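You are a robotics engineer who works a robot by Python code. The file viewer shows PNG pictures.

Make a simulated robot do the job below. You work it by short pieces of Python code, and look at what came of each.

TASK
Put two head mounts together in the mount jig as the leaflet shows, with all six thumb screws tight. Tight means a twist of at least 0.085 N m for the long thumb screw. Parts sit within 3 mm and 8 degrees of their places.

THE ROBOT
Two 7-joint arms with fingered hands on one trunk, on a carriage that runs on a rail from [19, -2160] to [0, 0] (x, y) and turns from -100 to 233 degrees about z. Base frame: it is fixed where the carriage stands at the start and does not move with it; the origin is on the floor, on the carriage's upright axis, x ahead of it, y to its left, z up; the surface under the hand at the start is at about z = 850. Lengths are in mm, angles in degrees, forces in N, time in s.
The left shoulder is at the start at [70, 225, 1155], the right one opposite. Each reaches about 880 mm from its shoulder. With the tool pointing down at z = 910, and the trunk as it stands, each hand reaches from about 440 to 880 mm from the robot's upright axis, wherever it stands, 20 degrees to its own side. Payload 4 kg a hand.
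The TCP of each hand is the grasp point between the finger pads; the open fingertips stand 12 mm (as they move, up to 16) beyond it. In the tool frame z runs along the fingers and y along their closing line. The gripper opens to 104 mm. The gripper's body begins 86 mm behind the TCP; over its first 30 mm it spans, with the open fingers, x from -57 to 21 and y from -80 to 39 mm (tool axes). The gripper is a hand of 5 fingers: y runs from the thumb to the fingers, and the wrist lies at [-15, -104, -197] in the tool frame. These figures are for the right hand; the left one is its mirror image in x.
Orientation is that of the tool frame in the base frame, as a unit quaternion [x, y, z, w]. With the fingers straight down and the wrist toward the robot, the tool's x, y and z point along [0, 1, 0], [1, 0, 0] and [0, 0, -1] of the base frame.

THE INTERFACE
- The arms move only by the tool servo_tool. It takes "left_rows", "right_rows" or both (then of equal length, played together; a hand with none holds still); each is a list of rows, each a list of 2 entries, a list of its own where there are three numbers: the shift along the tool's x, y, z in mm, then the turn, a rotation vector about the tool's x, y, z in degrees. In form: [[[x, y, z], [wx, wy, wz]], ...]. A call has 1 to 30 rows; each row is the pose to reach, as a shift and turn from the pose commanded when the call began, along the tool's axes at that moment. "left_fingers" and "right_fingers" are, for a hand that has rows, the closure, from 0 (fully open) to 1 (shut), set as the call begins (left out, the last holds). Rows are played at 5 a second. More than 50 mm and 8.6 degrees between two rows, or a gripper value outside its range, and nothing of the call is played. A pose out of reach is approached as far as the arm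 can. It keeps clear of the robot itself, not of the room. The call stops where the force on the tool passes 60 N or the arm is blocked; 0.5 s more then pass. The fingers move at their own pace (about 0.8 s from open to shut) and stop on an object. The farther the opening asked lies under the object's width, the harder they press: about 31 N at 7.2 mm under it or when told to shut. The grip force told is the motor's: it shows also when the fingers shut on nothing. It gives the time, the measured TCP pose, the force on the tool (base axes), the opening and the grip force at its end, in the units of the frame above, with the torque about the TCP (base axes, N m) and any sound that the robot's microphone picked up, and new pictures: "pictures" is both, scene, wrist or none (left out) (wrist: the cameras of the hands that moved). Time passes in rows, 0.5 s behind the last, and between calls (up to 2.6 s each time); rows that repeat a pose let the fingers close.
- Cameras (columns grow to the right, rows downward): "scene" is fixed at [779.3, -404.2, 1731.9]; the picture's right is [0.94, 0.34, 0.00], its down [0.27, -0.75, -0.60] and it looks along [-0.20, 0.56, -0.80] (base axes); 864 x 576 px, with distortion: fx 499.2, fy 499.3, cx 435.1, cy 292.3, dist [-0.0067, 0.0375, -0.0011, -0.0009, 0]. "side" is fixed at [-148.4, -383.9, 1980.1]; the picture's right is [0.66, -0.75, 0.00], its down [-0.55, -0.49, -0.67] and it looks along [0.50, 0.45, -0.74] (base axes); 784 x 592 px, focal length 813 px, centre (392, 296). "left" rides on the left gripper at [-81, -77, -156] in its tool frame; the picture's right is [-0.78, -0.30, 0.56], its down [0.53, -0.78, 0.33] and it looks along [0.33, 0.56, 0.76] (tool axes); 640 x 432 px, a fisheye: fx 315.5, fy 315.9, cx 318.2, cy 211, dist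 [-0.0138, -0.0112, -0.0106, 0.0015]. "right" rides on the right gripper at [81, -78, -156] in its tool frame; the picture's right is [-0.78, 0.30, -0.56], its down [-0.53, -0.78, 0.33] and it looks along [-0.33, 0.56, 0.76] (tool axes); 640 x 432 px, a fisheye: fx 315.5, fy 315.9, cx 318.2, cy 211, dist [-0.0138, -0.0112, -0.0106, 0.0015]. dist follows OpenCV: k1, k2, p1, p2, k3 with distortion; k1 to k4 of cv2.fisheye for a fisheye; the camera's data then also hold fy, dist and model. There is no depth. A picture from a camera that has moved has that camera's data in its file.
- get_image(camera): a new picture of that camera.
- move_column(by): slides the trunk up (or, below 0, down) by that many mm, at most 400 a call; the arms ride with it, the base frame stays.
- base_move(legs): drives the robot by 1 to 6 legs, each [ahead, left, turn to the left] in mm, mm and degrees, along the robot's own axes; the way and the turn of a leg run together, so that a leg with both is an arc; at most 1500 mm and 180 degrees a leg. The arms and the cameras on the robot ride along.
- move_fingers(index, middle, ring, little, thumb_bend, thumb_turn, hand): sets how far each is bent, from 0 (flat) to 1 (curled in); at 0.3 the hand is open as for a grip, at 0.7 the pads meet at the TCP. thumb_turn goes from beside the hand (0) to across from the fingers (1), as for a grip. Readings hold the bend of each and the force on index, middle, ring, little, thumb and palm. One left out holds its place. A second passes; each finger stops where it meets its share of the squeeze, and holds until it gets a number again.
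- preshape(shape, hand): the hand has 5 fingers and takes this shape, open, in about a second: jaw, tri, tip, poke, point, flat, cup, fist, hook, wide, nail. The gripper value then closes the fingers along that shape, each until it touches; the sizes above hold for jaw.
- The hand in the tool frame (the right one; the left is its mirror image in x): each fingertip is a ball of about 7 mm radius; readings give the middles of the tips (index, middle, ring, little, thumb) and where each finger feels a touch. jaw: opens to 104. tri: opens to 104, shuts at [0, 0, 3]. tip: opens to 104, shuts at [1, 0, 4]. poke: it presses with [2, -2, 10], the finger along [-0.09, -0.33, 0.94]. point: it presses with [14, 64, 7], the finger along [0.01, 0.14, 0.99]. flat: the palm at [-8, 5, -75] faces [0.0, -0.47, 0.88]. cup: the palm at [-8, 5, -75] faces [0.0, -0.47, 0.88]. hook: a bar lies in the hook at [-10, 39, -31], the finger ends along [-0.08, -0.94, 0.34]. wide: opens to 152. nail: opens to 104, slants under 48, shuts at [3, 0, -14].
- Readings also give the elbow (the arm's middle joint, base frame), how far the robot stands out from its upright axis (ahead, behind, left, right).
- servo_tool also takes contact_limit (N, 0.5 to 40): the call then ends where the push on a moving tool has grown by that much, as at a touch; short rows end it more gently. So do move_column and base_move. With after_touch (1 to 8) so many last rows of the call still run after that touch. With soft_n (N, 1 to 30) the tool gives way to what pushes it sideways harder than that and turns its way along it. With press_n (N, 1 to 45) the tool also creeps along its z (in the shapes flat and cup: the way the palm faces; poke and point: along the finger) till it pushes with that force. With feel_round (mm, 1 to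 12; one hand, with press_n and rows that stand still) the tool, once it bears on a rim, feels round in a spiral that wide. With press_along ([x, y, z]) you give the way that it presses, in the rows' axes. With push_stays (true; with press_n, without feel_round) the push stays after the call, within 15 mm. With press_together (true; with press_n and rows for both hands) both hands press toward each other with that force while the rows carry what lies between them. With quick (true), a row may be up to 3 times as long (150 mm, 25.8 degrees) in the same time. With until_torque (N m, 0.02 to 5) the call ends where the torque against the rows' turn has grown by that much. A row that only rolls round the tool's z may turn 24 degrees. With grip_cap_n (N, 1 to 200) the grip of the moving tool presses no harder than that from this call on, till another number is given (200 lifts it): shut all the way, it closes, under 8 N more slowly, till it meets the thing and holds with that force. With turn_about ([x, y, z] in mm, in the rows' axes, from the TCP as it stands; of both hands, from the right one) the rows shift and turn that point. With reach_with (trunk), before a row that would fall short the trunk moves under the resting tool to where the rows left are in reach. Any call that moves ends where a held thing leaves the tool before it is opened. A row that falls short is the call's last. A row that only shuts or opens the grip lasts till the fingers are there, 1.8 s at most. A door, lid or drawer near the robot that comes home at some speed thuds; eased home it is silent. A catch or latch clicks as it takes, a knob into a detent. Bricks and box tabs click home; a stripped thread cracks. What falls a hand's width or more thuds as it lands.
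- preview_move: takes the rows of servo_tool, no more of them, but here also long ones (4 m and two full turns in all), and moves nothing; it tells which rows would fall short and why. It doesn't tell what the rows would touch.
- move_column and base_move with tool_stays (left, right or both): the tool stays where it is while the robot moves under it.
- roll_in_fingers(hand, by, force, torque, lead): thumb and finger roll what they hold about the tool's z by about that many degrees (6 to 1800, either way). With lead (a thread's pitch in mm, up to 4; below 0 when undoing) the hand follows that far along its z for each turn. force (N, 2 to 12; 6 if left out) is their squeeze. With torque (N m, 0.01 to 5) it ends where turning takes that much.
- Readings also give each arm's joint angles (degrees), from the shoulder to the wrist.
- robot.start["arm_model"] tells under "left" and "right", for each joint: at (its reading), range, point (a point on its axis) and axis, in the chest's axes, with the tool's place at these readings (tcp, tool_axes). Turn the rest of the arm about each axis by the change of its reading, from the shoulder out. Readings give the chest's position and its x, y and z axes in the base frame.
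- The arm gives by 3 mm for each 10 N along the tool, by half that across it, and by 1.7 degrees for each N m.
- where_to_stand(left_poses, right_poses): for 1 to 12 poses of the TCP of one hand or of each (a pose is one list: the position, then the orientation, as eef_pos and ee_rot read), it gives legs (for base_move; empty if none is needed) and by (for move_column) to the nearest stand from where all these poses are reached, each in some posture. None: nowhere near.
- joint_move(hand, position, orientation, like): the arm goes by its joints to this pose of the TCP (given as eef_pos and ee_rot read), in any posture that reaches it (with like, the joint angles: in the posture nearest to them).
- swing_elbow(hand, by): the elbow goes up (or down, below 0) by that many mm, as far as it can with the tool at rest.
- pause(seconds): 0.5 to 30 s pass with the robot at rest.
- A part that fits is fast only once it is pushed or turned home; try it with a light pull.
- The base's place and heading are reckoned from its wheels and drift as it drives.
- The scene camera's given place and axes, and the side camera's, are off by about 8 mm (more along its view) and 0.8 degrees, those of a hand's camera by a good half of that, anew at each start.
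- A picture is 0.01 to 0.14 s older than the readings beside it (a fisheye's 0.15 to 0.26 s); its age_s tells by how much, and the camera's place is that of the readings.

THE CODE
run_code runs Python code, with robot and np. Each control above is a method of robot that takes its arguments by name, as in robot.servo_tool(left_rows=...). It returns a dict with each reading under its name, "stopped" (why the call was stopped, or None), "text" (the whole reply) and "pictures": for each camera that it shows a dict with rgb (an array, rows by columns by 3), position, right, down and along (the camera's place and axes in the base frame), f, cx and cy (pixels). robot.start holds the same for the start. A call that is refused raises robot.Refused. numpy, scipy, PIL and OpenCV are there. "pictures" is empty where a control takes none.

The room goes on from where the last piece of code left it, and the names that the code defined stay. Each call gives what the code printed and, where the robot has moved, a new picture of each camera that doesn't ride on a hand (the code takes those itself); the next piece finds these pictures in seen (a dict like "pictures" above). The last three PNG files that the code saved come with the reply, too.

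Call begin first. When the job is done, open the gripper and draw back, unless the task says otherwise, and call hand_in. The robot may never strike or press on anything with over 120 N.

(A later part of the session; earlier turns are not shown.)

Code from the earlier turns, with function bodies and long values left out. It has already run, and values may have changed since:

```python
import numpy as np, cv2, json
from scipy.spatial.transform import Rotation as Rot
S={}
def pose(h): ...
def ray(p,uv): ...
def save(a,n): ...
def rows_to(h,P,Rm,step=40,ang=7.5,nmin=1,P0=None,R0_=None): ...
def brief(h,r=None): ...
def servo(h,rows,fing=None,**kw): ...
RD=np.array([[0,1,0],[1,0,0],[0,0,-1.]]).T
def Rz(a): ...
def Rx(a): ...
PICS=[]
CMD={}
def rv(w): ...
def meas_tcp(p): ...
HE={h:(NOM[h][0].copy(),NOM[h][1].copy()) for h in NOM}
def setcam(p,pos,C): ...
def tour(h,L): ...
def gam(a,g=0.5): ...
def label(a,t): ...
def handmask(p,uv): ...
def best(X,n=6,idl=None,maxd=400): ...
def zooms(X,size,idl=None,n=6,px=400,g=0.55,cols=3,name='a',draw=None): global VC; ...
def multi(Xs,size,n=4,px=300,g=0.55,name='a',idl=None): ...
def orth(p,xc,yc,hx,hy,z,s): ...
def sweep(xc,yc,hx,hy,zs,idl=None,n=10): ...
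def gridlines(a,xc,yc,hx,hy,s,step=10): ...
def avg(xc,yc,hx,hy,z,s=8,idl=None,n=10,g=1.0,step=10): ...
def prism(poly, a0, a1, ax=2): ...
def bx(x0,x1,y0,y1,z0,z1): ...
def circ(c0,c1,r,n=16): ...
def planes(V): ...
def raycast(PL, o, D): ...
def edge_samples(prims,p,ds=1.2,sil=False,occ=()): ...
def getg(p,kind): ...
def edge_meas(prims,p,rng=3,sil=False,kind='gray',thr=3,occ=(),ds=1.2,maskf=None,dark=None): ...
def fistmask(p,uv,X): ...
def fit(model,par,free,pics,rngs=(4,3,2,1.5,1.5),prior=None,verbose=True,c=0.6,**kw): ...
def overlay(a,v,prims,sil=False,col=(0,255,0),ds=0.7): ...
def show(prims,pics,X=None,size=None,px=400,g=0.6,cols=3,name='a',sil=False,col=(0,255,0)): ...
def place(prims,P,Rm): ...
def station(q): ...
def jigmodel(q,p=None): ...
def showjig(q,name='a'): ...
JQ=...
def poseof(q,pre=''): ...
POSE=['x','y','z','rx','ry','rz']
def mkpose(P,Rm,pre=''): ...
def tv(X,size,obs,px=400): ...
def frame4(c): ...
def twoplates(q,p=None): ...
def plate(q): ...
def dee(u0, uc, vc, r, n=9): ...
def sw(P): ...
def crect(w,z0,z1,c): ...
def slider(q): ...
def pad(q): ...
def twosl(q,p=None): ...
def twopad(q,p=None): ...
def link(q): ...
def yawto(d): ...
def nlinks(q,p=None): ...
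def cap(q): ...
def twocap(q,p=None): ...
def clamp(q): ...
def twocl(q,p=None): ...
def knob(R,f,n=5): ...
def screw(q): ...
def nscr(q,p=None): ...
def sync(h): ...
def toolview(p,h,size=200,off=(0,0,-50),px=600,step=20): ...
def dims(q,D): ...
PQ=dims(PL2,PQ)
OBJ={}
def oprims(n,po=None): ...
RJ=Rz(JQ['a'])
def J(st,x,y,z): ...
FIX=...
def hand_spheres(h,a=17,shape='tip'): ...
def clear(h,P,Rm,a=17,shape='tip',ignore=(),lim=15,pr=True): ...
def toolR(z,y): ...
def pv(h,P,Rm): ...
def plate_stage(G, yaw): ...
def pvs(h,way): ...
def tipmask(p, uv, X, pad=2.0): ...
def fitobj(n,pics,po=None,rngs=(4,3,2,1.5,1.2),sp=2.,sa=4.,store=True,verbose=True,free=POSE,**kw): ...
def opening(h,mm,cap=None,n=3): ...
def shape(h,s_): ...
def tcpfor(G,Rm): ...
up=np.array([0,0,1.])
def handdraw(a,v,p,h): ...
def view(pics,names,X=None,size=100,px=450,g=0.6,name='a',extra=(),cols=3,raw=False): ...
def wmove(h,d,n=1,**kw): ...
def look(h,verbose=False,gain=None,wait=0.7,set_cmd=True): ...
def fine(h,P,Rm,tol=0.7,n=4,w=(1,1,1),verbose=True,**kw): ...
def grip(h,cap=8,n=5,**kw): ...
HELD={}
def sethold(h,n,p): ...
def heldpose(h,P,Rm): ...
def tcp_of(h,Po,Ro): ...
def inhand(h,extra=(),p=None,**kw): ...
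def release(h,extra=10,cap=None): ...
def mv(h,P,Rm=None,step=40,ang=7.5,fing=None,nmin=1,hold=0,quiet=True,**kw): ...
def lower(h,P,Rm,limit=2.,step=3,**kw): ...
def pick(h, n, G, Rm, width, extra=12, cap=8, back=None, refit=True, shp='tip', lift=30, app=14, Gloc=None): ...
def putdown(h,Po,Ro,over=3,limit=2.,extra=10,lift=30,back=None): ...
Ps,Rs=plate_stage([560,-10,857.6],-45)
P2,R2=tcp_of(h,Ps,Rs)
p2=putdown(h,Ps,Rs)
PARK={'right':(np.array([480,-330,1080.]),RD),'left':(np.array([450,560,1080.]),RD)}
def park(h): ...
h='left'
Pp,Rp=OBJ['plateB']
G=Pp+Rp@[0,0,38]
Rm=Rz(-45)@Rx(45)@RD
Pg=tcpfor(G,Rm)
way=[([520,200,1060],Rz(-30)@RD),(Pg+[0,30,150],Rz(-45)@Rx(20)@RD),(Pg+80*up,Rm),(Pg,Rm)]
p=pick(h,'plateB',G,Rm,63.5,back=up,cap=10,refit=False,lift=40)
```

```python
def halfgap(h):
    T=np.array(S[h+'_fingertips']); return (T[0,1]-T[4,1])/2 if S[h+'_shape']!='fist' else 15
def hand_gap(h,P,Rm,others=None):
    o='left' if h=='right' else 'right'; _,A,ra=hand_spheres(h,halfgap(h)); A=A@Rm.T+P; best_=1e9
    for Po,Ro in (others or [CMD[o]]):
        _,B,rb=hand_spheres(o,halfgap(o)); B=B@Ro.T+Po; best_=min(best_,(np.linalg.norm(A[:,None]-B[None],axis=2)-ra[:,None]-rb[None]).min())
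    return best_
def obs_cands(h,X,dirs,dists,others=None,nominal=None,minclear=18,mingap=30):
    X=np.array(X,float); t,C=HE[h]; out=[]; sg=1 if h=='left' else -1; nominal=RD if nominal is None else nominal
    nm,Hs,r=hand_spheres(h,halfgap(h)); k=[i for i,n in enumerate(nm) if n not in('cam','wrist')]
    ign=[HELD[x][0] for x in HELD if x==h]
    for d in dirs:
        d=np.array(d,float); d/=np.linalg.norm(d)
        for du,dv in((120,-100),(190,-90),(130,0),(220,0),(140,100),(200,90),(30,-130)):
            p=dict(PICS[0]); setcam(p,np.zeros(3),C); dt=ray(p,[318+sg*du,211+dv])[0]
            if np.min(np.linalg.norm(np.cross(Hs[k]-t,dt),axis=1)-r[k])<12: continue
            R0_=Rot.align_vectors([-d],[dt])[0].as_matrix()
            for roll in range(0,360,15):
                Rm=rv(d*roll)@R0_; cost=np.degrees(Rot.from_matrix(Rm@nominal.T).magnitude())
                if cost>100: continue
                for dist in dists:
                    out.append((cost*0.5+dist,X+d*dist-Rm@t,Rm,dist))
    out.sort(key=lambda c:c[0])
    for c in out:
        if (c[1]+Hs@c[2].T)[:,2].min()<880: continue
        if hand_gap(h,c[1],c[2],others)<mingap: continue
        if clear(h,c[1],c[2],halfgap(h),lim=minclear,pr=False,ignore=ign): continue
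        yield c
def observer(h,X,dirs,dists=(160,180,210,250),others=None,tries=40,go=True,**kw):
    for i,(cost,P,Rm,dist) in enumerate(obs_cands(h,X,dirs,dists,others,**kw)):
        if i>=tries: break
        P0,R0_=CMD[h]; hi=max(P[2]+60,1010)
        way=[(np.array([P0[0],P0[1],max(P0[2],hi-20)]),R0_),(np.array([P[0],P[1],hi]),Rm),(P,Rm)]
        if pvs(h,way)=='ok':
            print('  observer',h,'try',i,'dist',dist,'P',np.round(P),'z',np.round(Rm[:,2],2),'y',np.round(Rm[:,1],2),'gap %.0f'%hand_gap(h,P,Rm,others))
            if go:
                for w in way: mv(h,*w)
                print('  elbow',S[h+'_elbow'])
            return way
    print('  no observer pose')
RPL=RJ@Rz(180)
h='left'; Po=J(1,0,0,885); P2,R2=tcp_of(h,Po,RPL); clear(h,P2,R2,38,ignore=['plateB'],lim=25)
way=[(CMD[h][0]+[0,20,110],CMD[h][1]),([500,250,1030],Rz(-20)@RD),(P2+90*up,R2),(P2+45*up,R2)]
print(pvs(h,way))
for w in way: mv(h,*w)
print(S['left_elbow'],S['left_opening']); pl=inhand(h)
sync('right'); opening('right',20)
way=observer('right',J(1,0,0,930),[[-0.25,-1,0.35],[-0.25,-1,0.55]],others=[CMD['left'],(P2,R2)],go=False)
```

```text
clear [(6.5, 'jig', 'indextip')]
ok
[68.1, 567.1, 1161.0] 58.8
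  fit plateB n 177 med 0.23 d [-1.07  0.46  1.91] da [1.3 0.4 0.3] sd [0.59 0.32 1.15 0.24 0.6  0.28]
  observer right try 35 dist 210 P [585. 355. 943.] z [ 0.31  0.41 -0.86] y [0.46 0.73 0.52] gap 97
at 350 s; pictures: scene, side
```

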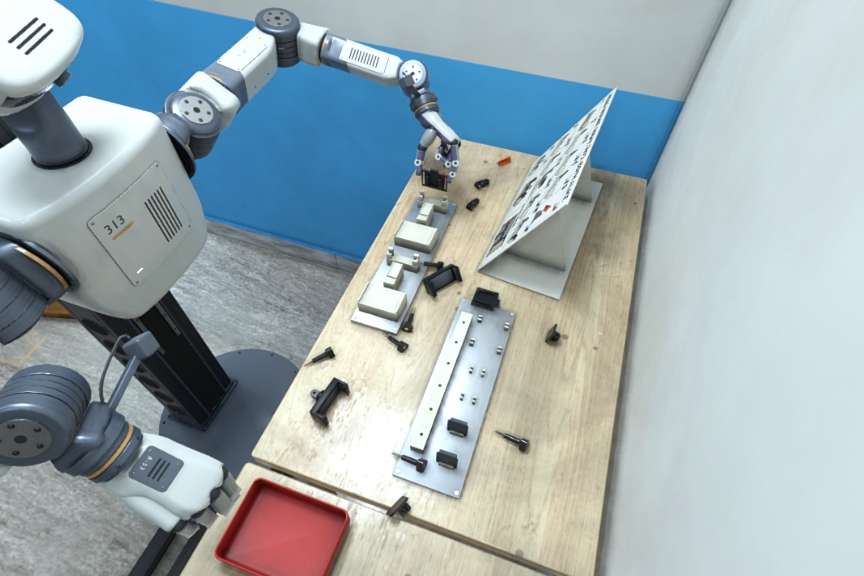

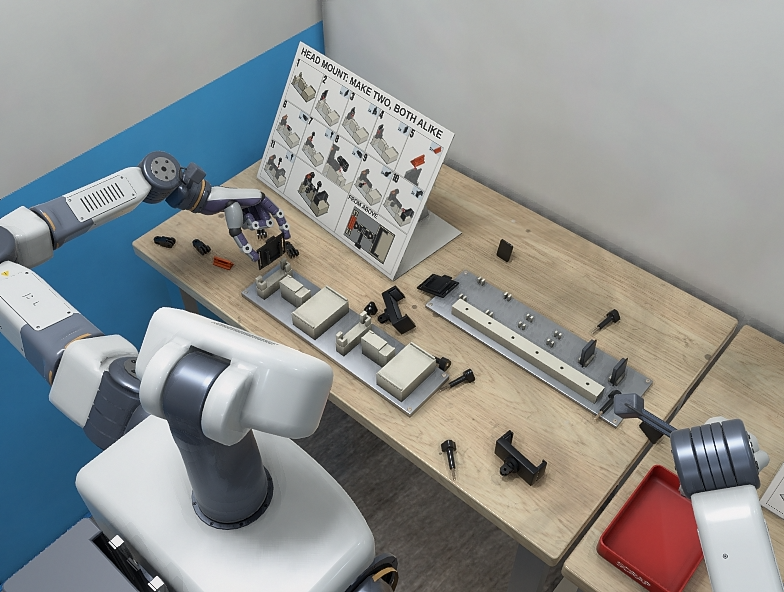

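```python
for w in way: mv('right',*w); print(S['right_elbow'])
pr_=look('right',True,gain=1); pl=inhand('left',[pr_]); print(OBJ['plateB'][0]-J(1,0,0,885), Rot.from_matrix(OBJ['plateB'][1]@RPL.T).as_rotvec(degrees=True))
view([pr_,pl],['plateB'],size=100,raw=True,px=550,cols=2,g=0.5,extra=jigmodel(JQ)[:7],X=OBJ['plateB'][0]+[0,0,12])
```

```text
[152.8, -553.1, 1177.9]
[392.4, -114.7, 1145.4]
[385.4, -113.1, 1096.2]
loc n 366 med 0.62 dx [-0.53  0.79 -0.57 -0.04 -0.07 -0.04] sd [0.06 0.05 0.07 0.02 0.02 0.02]
  fit plateB n 565 med 0.29 d [ 1.84 -0.35 -2.55] da [ 0.8  0.9 -0.5] sd [0.05 0.06 0.07 0.17 0.15 0.19]
[ 3.175  1.339 43.19 ] [ 1.921  1.186 -0.137]
at 356 s; pictures: scene, side, a.png
```

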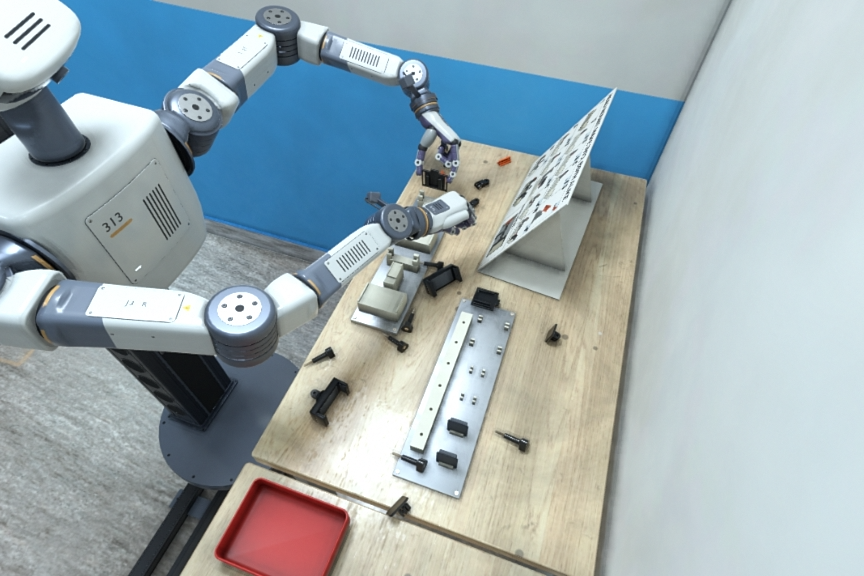

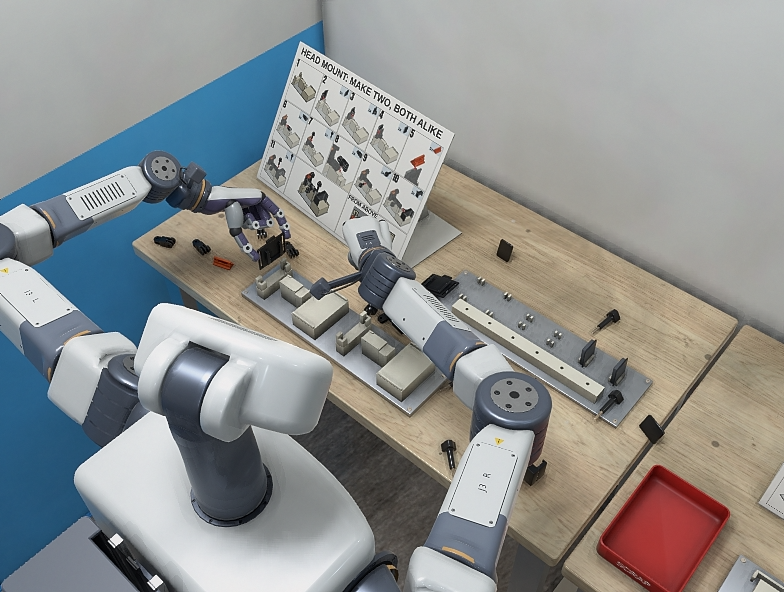

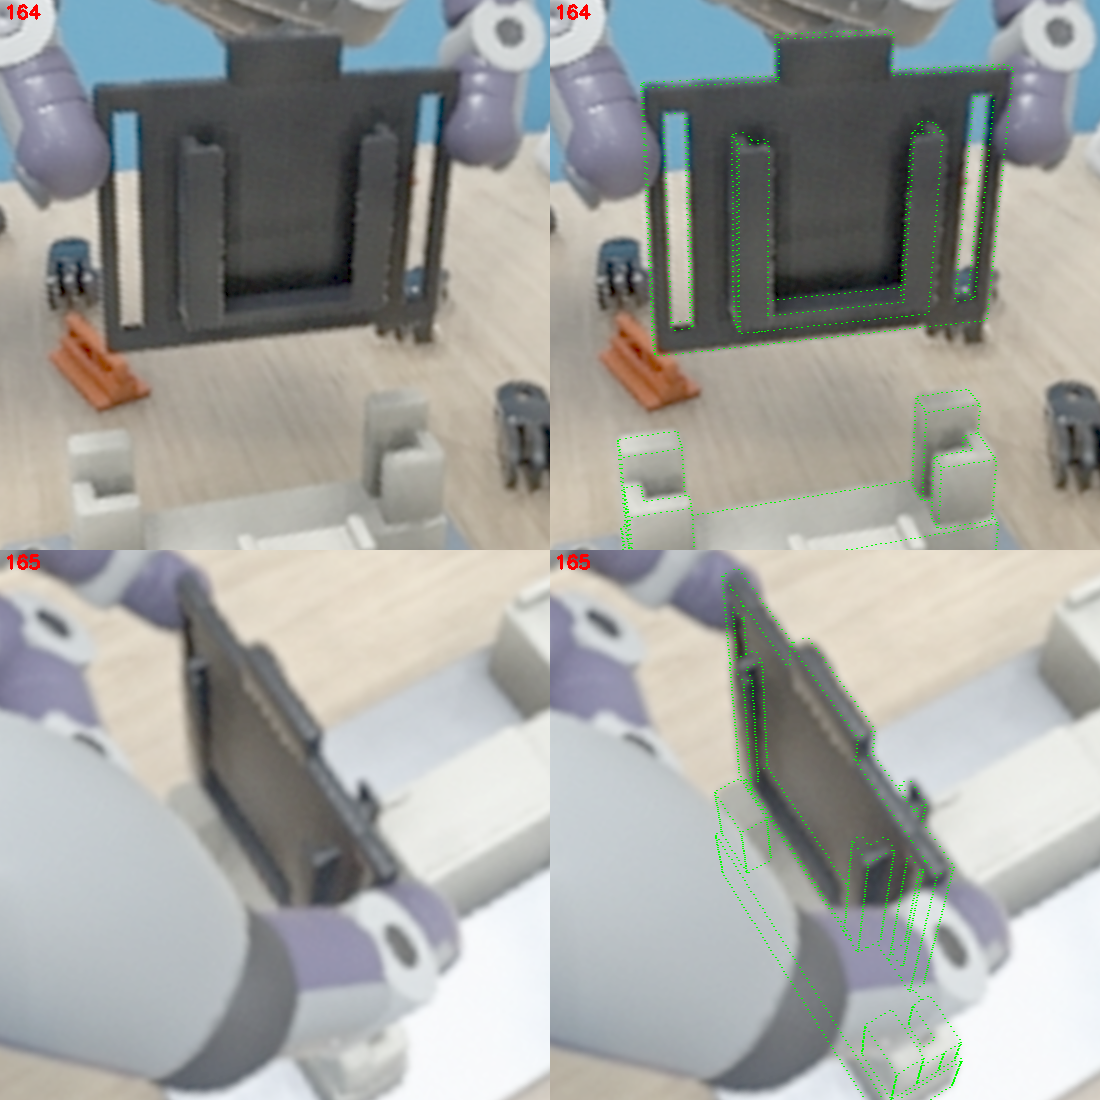

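```python
OTHER={'left':'right','right':'left'}
def track(h,obs=True,verbose=False,gain=None,**kw):
    p=look(h,gain=gain); ex=[look(OTHER[h],wait=0.5)] if obs else []
    for q in ex: q['hands'][h]=p['hands'][h]
    kw.setdefault('rngs',(2.5,1.5,1.2,1.2)); kw.setdefault('sp',1.0); kw.setdefault('sa',2.)
    inhand(h,ex,p=p,verbose=verbose,**kw); LAST[:]=[p]+ex; return p
LAST=[]
def err(n,Po,Ro,pt=(0,0,0)):
    P,Rm=OBJ[n]; return RJ.T@(P+Rm@np.array(pt,float)-Po-Ro@np.array(pt,float)), Rot.from_matrix(RJ.T@Rm@Ro.T@RJ).as_rotvec(degrees=True)
def align(h,Po,Ro,tol=0.5,atol=0.8,n=5,w=(1,1,0.5),obs=True,pt=(0,0,0),step=10,limit=None,**kw):
    nme=HELD[h][0]
    for i in range(n):
        P2,R2=tcp_of(h,Po,Ro); r=mv(h,P2,R2,step=step,**({'contact_limit':limit} if limit else {})); track(h,obs,gain=1 if r['stopped'] else None,**kw); e,ea=err(nme,Po,Ro,pt)
        print('  align',i,'e',np.round(e,2),'ea',np.round(ea,1),'F',S[h+'_wrist_force'])
        if r['stopped'] or (np.abs(e*np.array(w)).max()<tol and np.abs(ea).max()<atol): break
    return r['stopped'] is None
def platefit(q,p=None): return place(plate(q),*poseof(q))
q=dict(PQ,**mkpose(*OBJ['plateB'])); q=fit(platefit,q,POSE+['t','Kr0','Kr1','Krt','Kz0','Kz1','Kz2','Frt'],[pr_,pl],sil=False,thr=1.5,maskf=tipmask,rngs=(2,1.5,1.2),prior=dict(t=.3,Kr0=1,Kr1=1,Krt=1,Kz0=1,Kz1=1,Kz2=1,Frt=.5))
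h='left'
align(h,J(1,0,0,885+24),RPL,tol=0.5)
align(h,J(1,0,0,885+16.5),RPL,tol=0.5,limit=2,step=2)
view(LAST,['plateB'],size=90,px=550,cols=2,g=0.5,extra=jigmodel(JQ)[:7],X=OBJ['plateB'][0]+[0,0,12])
```

```text
fit n=1094/1638 med=0.34 x=484.26(0.07) y=461.14(0.12) z=928.04(0.07) rx=0.63(0.16) ry=-0.28(0.13) rz=-0.41(0.16) t=1.39(0.06) Kr0=11.96(0.10) Kr1=18.70(0.09) Krt=7.63(0.17) Kz0=6.98(0.21) Kz1=40.86(0.21) Kz2=9.39(0.21) Frt=5.89(0.12)
  align 0 e [ 0.12 -0.41 -1.4 ] ea [ 0.5 -0.5 -0.5] F [0.0, 0.2, 0.3]
  align 1 e [-0.01 -1.12 -0.24] ea [-0.2 -0.2  0.1] F [0.4, 0.4, 0.7]
  align 2 e [-0.33 -0.16 -0.3 ] ea [-0.2 -0.2  0. ] F [-0.6, -0.1, -1.2]
  align 0 e [-0.49 -0.07 -0.56] ea [-0.3 -0.1  0. ] F [-0.5, -0.4, -1.0]
at 364 s; pictures: scene, side, a.png
```

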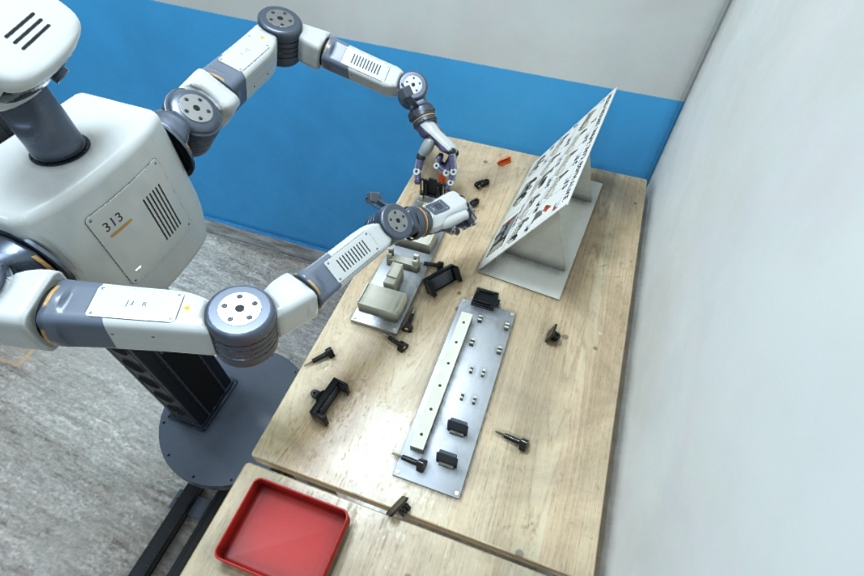

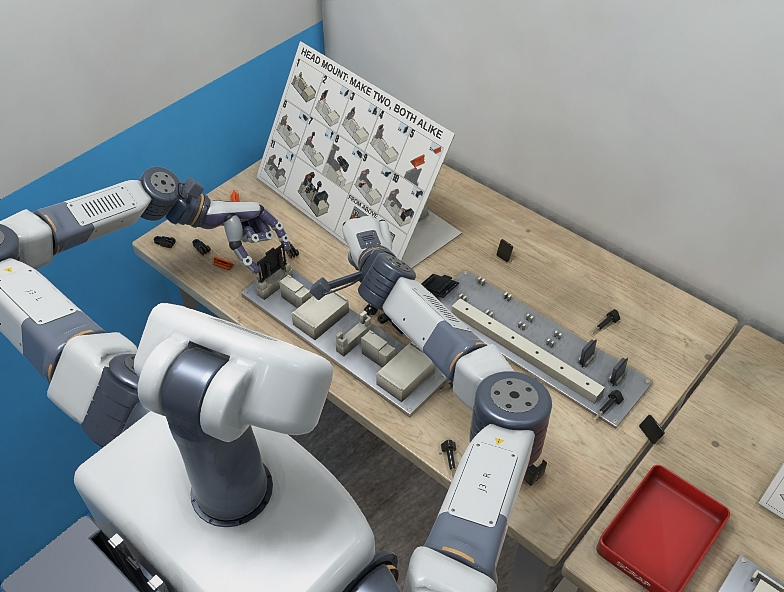

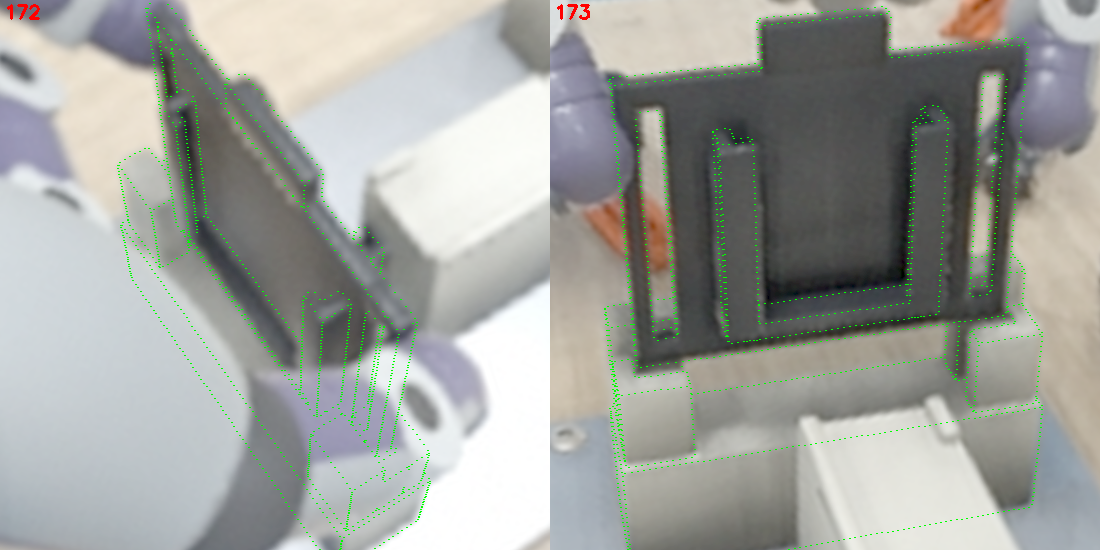

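```python
PQ.update(t=1.45,Kr0=12,Kr1=18.6,Krt=7.5,Kz0=7,Kz1=40.8,Kz2=9.4,Frt=6.0)
ok=align(h,J(1,0,0,885+8),RPL,n=1,limit=2.5,step=1.5)
if ok: align(h,J(1,0,0,885-2),RPL,n=1,limit=3,step=1.5)
print(err('plateB',J(1,0,0,885),RPL))
view(LAST,['plateB'],size=90,px=500,cols=2,g=0.5,extra=jigmodel(JQ)[:7],X=OBJ['plateB'][0]+[0,0,22])
```

```text
align 0 e [-0.36  0.05 -0.24] ea [-0.3 -0.   0.1] F [0.4, 0.3, -0.7]
  [resync] err 2.9 mm 0.1 deg pos [480.9 461.2 926.1] F [0.0, -0.3, 0.8] T [0.02, -0.02, 0.0] stopped in row 7 (left hand): the force on the tool changed by as much as was asked; the commanded p
  align 0 e [0.18 0.09 3.12] ea [ 0.1 -0.1  0.2] F [0.3, 0.3, 1.5]
(array([0.179, 0.093, 1.123]), array([ 0.136, -0.079,  0.229]))
at 370 s; pictures: scene, side, a.png
```

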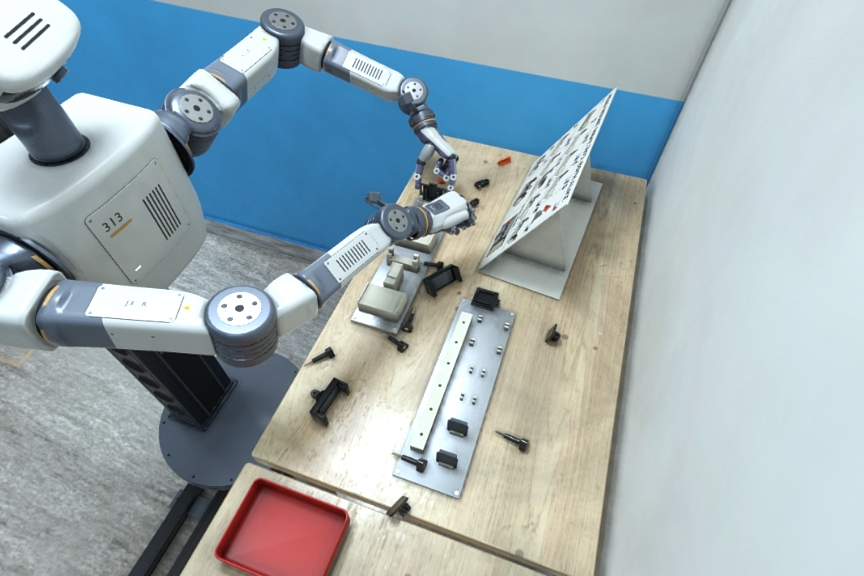

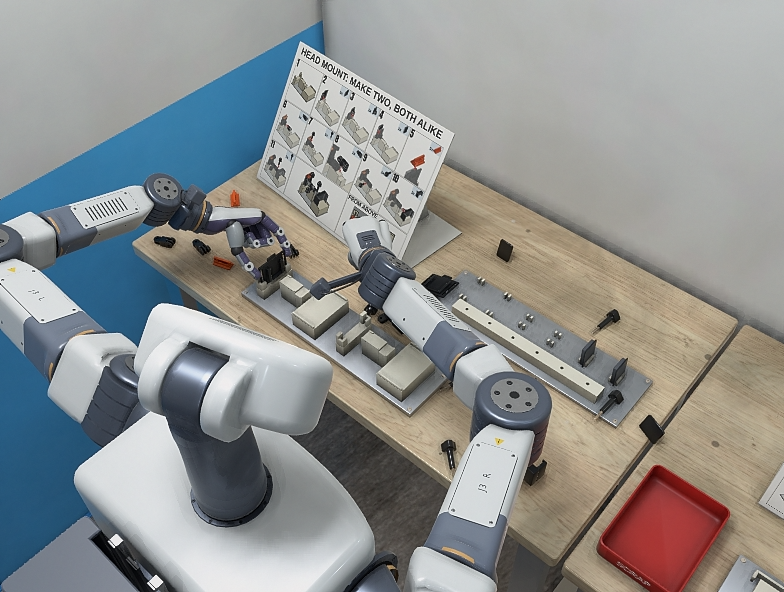

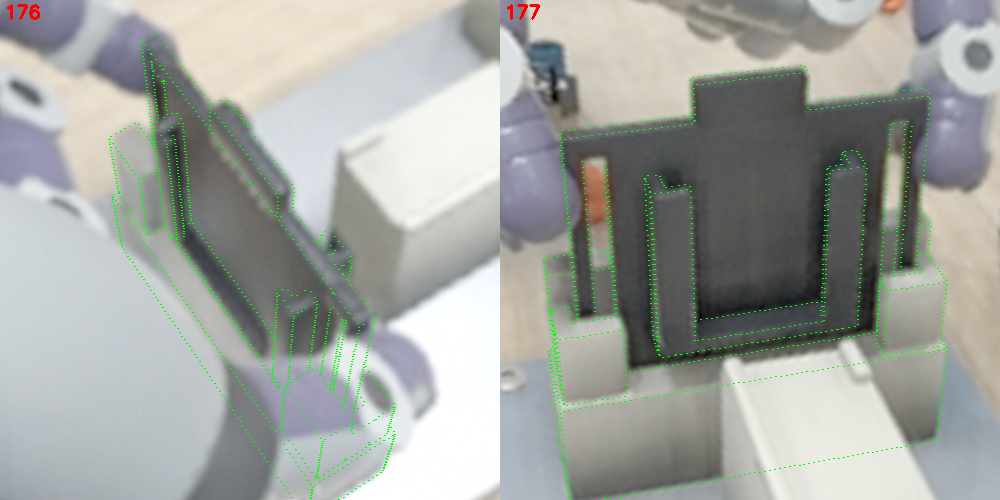

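```python
release(h,12); wmove(h,[0,12,45],4)
pl=look(h); pr_=look('right'); fitobj('plateB',[pl,pr_]); print(err('plateB',J(1,0,0,885),RPL))
q=dict(PQ,**mkpose(*OBJ['plateB'])); q=fit(platefit,q,POSE+['t','Kr0','Kr1','Krt','Kz0','Kz1','Kz2','Frt'],[pr_,pl],sil=False,thr=1.5,maskf=tipmask,rngs=(2,1.5,1.2),occ=FIX['jig'],prior=dict(t=.3,Kr0=1,Kr1=1,Krt=1,Kz0=1,Kz1=1,Kz2=1,Frt=.5))
view([pl,pr_],['plateB'],size=80,px=500,cols=2,g=0.5,raw=True,extra=jigmodel(JQ)[:7])
```

```text
fit plateB n 616 med 0.30 d [-0.13 -0.01 -0.13] da [-0.2  0.1 -0.5] sd [0.05 0.07 0.08 0.17 0.18 0.2 ]
(array([-0.009,  0.004,  0.994]), array([-0.03 ,  0.057, -0.232]))
fit n=1086/1450 med=0.29 x=481.08(0.10) y=459.72(0.14) z=885.84(0.08) rx=0.52(0.18) ry=-0.16(0.16) rz=0.27(0.18) t=1.43(0.06) Kr0=11.91(0.11) Kr1=18.85(0.09) Krt=7.88(0.19) Kz0=7.25(0.24) Kz1=40.87(0.27) Kz2=9.11(0.26) Frt=5.87(0.15)
at 375 s; pictures: scene, side, a.png
```

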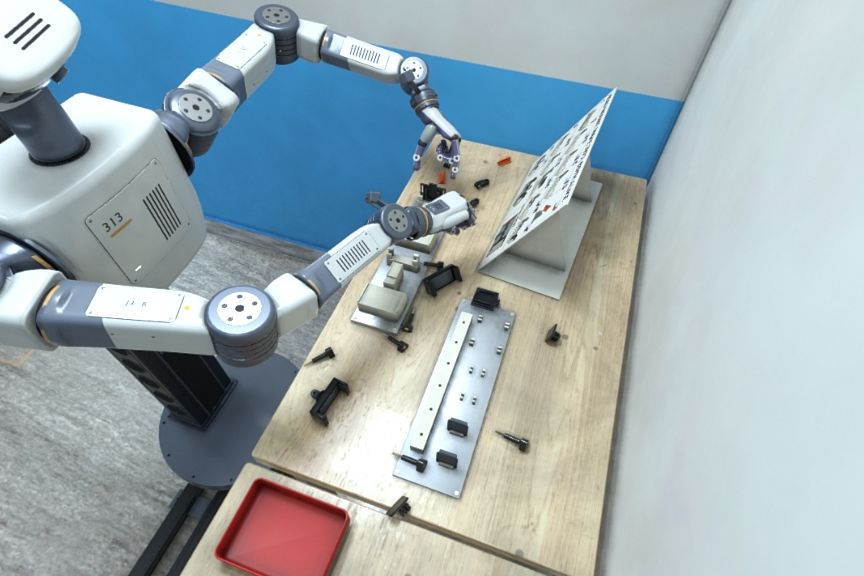

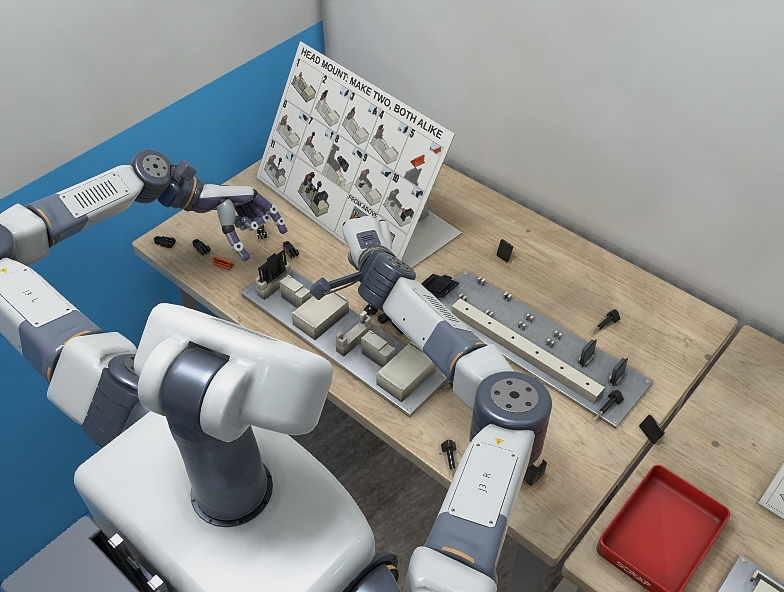

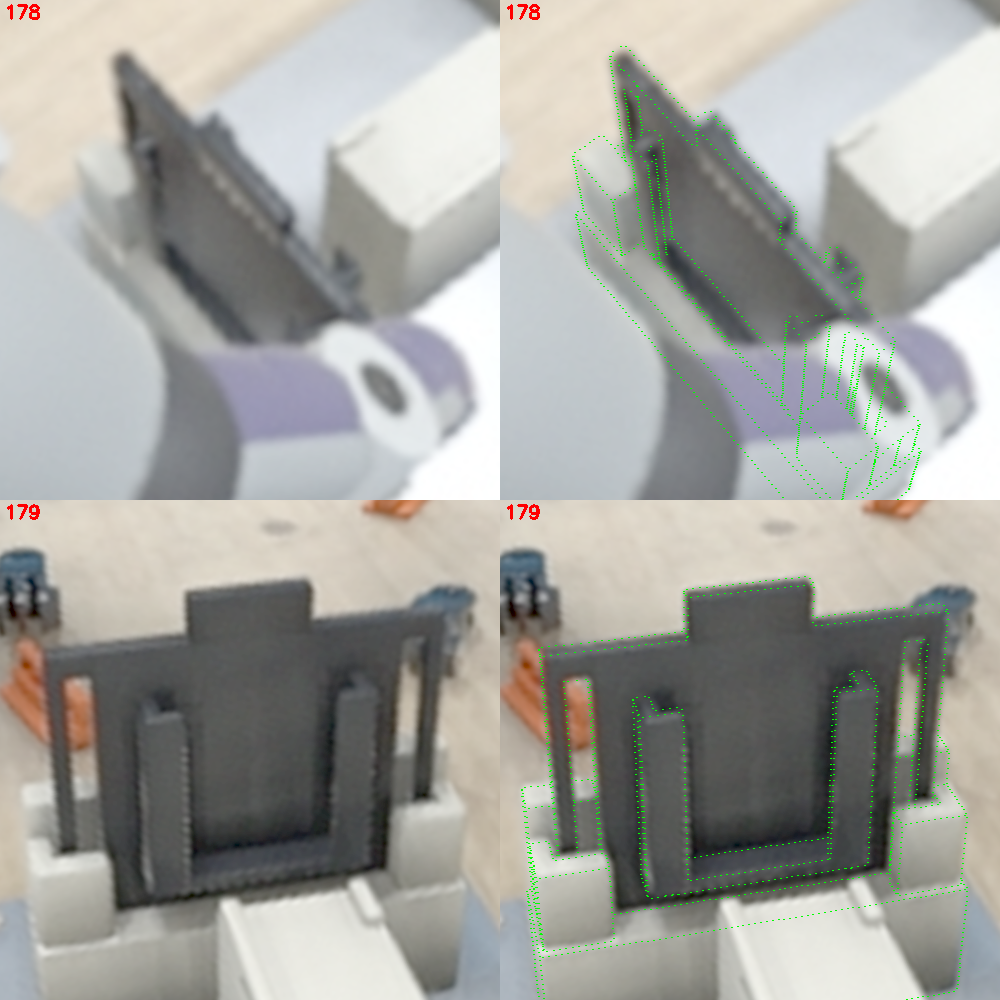

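```python
ZP=886.0
mv('right',CMD['right'][0]+[0,-20,80]); mv('right',[520,100,1060],RD); park('right')
h='left'; mv(h,[500,450,1040],RD)
Pp,Rp=OBJ['plateA']; G=Pp+Rp@[0,0,28.3]; Rg=toolR(Rx(10)@[0,0,-1],Rp[:,2]); Pg=tcpfor(G,Rg); clear(h,Pg,Rg,42,ignore=['plateA'],lim=25)
res=[]
for x in(540,555,570):
  for y in(-10,5,20):
    for yaw in(-15,-5,5):
        Rm=Rz(yaw)@Rx(45)@RD; Gs=np.array([x,y,857.6]); o=clear('left',tcpfor(Gs,Rm),Rm,46,ignore=['table','plateA'],lim=60,pr=False)
        Ps,Rs=plate_stage(Gs,yaw); R2=Rs@Rp.T@Rg; P2=Ps+Rs@Rp.T@(Pg-Pp); o2=clear('left',P2,R2,42,ignore=['table','plateA'],lim=60,pr=False)
        res.append((min(o[0][0],o2[0][0]),x,y,yaw,o[0][1:],o2[0][1:],P2,R2))
res.sort(key=lambda r:-r[0])
for r_ in res[:6]: print(r_[:6],pvs(h,[(Pg+60*up,Rg),(r_[6]+100*up,Rz(-40)@RD),(r_[6]+60*up,r_[7]),(r_[6],r_[7])])[:150])
```

```text
clear [(2.7, 'rack', 'thumbtip'), (5.6, 'table', 'indextip'), (22.1, 'clampA', 'thumb')]
(3.4, 570, 20, -15, ('clampB', 'cam'), ('screw2', 'thumb')) ok
(1.7, 570, -10, -15, ('clampB', 'thumb'), ('screw2', 'thumb')) ok
(0.9, 540, -10, -15, ('clampB', 'thumb'), ('screw2', 'thumb')) ok
(0.6, 540, 5, 5, ('clampB', 'thumb'), ('screw2', 'thumb')) ok
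(0.5, 570, 5, -15, ('clampB', 'cam'), ('screw2', 'thumb')) ok
(-1.1, 570, -10, -5, ('clampB', 'thumb'), ('screw2', 'thumb')) ok
at 383 s; pictures: scene, side
```

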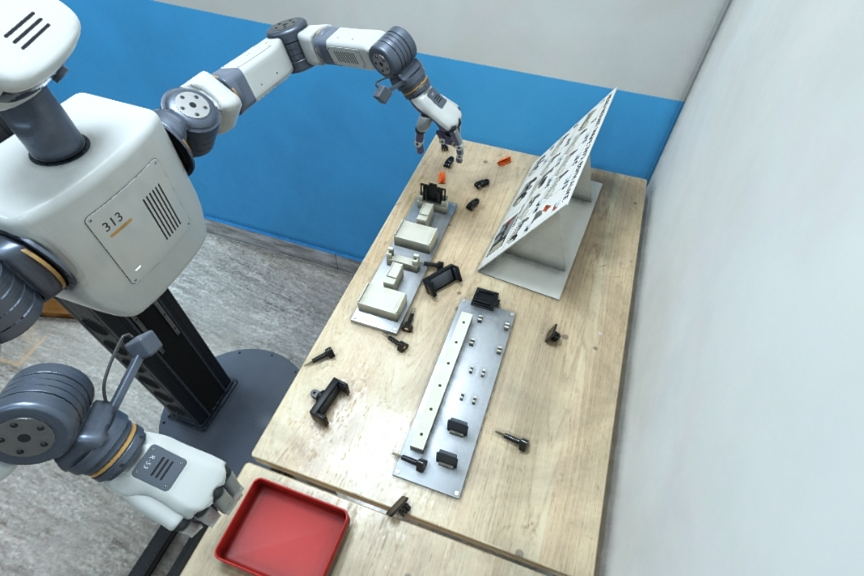

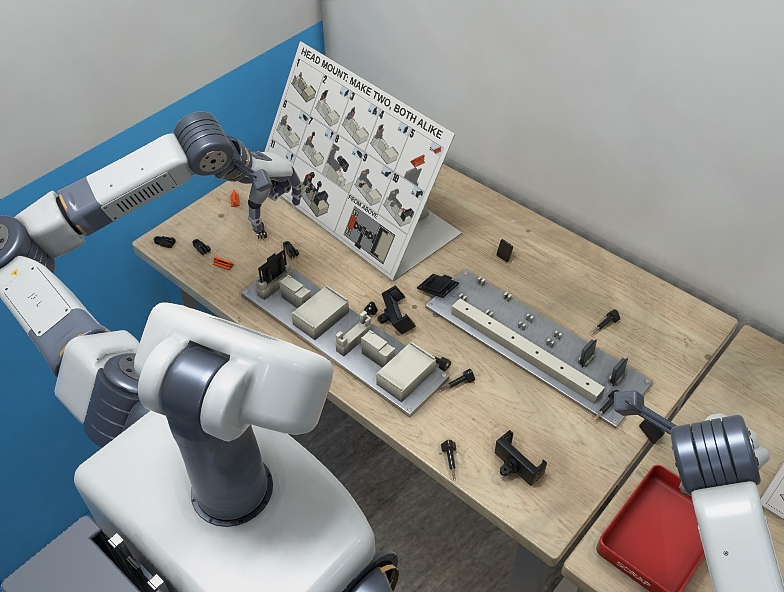

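```python
for Gs,yaw in(([560,-10,857.6],-45),([555,-10,857.6],-35),([550,0,857.6],-35)):
    Rm=Rz(yaw)@Rx(45)@RD; print(yaw); clear('left',tcpfor(Gs,Rm),Rm,46,ignore=['table','plateA'],lim=25)
    Ps,Rs=plate_stage(Gs,yaw); R2=Rs@Rp.T@Rg; P2=Ps+Rs@Rp.T@(Pg-Pp); clear('left',P2,R2,42,ignore=['table','plateA'],lim=25); print(R2[:,2])
    print(pvs(h,[(Pg+60*up,Rg),(P2+100*up,Rz(-60)@RD),(P2+60*up,R2),(P2,R2)])[:250])
```

```text
-45
  clear [(21.4, 'clampB', 'thumb')]
  clear [(18.2, 'screw2', 'thumb'), (19.5, 'clampB', 'index'), (24.2, 'rack', 'thumb')]
[ 0.277 -0.327 -0.903]
ok
-35
  clear [(11.7, 'clampB', 'thumb')]
  clear [(6.5, 'screw2', 'thumb'), (14.7, 'clampB', 'index'), (23.7, 'jig', 'thumb')]
[ 0.329 -0.274 -0.903]
ok
-35
  clear [(15.7, 'clampB', 'thumb'), (24.7, 'screw3', 'thumb')]
  clear [(4.1, 'screw2', 'thumb'), (16.8, 'jig', 'thumb'), (23.4, 'clampB', 'index'), (23.6, 'screw1', 'thumb')]
[ 0.329 -0.274 -0.903]
ok
at 383 s; pictures: scene, side
```

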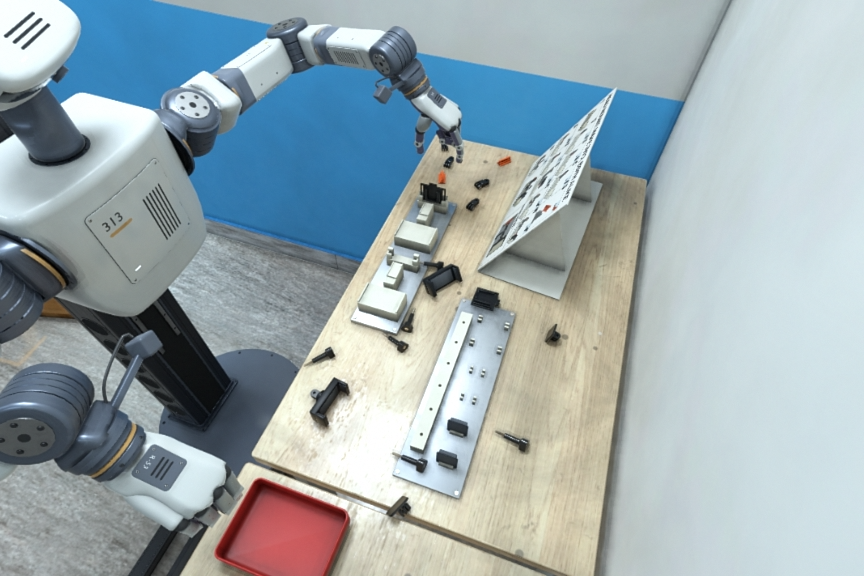

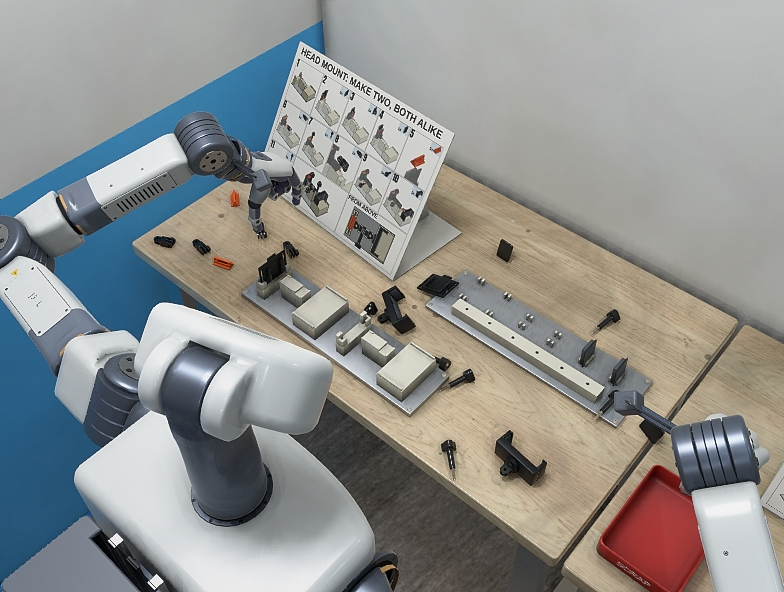

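```python
def pathclear(h,way,ignore=(),start=None):
    Pa,Ra=start or CMD[h]; worst=(99,); ign=list(ignore)+([HELD[h][0]] if h in HELD else [])
    for P,Rm in way:
        P=np.array(P,float); w=Rot.from_matrix(Ra.T@Rm).as_rotvec(degrees=True); n=int(max(1,np.linalg.norm(P-Pa)/35,np.linalg.norm(w)/12))
        for i in range(1,n+1):
            Pi=Pa+(P-Pa)*i/n; Ri=Ra@rv(w*i/n); o=clear(h,Pi,Ri,halfgap(h),lim=40,pr=False,ignore=ign)
            if o and o[0][0]<worst[0]: worst=o[0]+(np.round(Pi).tolist(),)
        Pa,Ra=P,Rm
    return worst
def travel(h,way,minclear=12,ignore=()):
    c=pathclear(h,way,ignore); t=pvs(h,way)
    if c[0]<minclear or t!='ok': raise RuntimeError('path: %s %s'%(c,t))
    for w in way:
        r=mv(h,*w)
        if r['stopped']: raise RuntimeError(r['stopped'])
    print('  at',np.round(CMD[h][0]),'elbow',S[h+'_elbow'],'clear',c[:3])
opening(h,69)
travel(h,[([560,240,1020],Rg),(Pg-60*Rg[:,2],Rg)])
p=pick(h,'plateA',G,Rg,57)
Ps,Rs=plate_stage([560,-10,857.6],-45); P2,R2=tcp_of(h,Ps,Rs)
travel(h,[([650,180,960],Rg),(P2+110*up+[0,60,0],Rz(-60)@RD),(P2+60*up,R2)])
p2=putdown(h,Ps,Rs); print(OBJ['plateA']); view([p,p2],['plateA'],size=130)
```

```text
at [685. 224. 926.] elbow [340.2, 407.6, 1052.6] clear (36.2, 'leaflet', 'little')
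  clear [(2.7, 'rack', 'thumbtip'), (5.6, 'table', 'indextip')]
  fine 1 e [-0.13  0.82  0.22] ea [ 0.07 -0.08 -0.14] nm 432
  fit plateA n 590 med 0.14 d [ 0.23  0.71 -0.88] da [-0.3 -0.2  0.2] sd [0.21 0.26 0.41 0.16 0.23 0.16]
  at grasp e [-0.23 -0.1   0.39]
  grip open 51.6 force 8.1 ff [7.9, 0.0, 0.1, 0.0, 7.9, 0.0] F [-0.3, 1.0, 0.2] tips [-0.1 32.   3.9] [  0.5 -35.2   3.4] None
  fit plateA n 245 med 0.16 d [-0.59 -0.89  0.38] da [ 1.  -0.5 -0.1] sd [0.39 0.45 0.67 0.23 0.36 0.22]
  open 51.4 [7.9, 0.0, 0.1, 0.0, 7.9, 0.0]
  at [566.  -3. 922.] elbow [365.5, 329.2, 1020.1] clear (29.9, 'clampB', 'index')
  fine 1 e [0.31 0.62 0.29] ea [-0.17 -0.02 -0.1 ] nm 329
  [resync] err 3.6 mm 0.2 deg pos [566.6  -1.5 862.1] F [0.7, 0.1, 0.3] T [0.01, 0.01, 0.0] stopped in row 5 (left hand): the force on the tool changed by as much as was asked; the commanded p
  lower: left [-0.2   1.45  4.12] F [-0.2, 0.5, 0.5]
  fit plateA n 365 med 0.14 d [ 0.51 -1.4  -1.51] da [-0.   0.2 -0.3] sd [0.13 0.5  0.48 0.32 0.24 0.2 ]
(array([587.314,  16.765, 857.077]), array([[-0.702, -0.003, -0.712],
       [ 0.712, -0.003, -0.702],
       [-0.   , -1.   ,  0.005]]))
at 414 s; pictures: scene, side, a.png
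```

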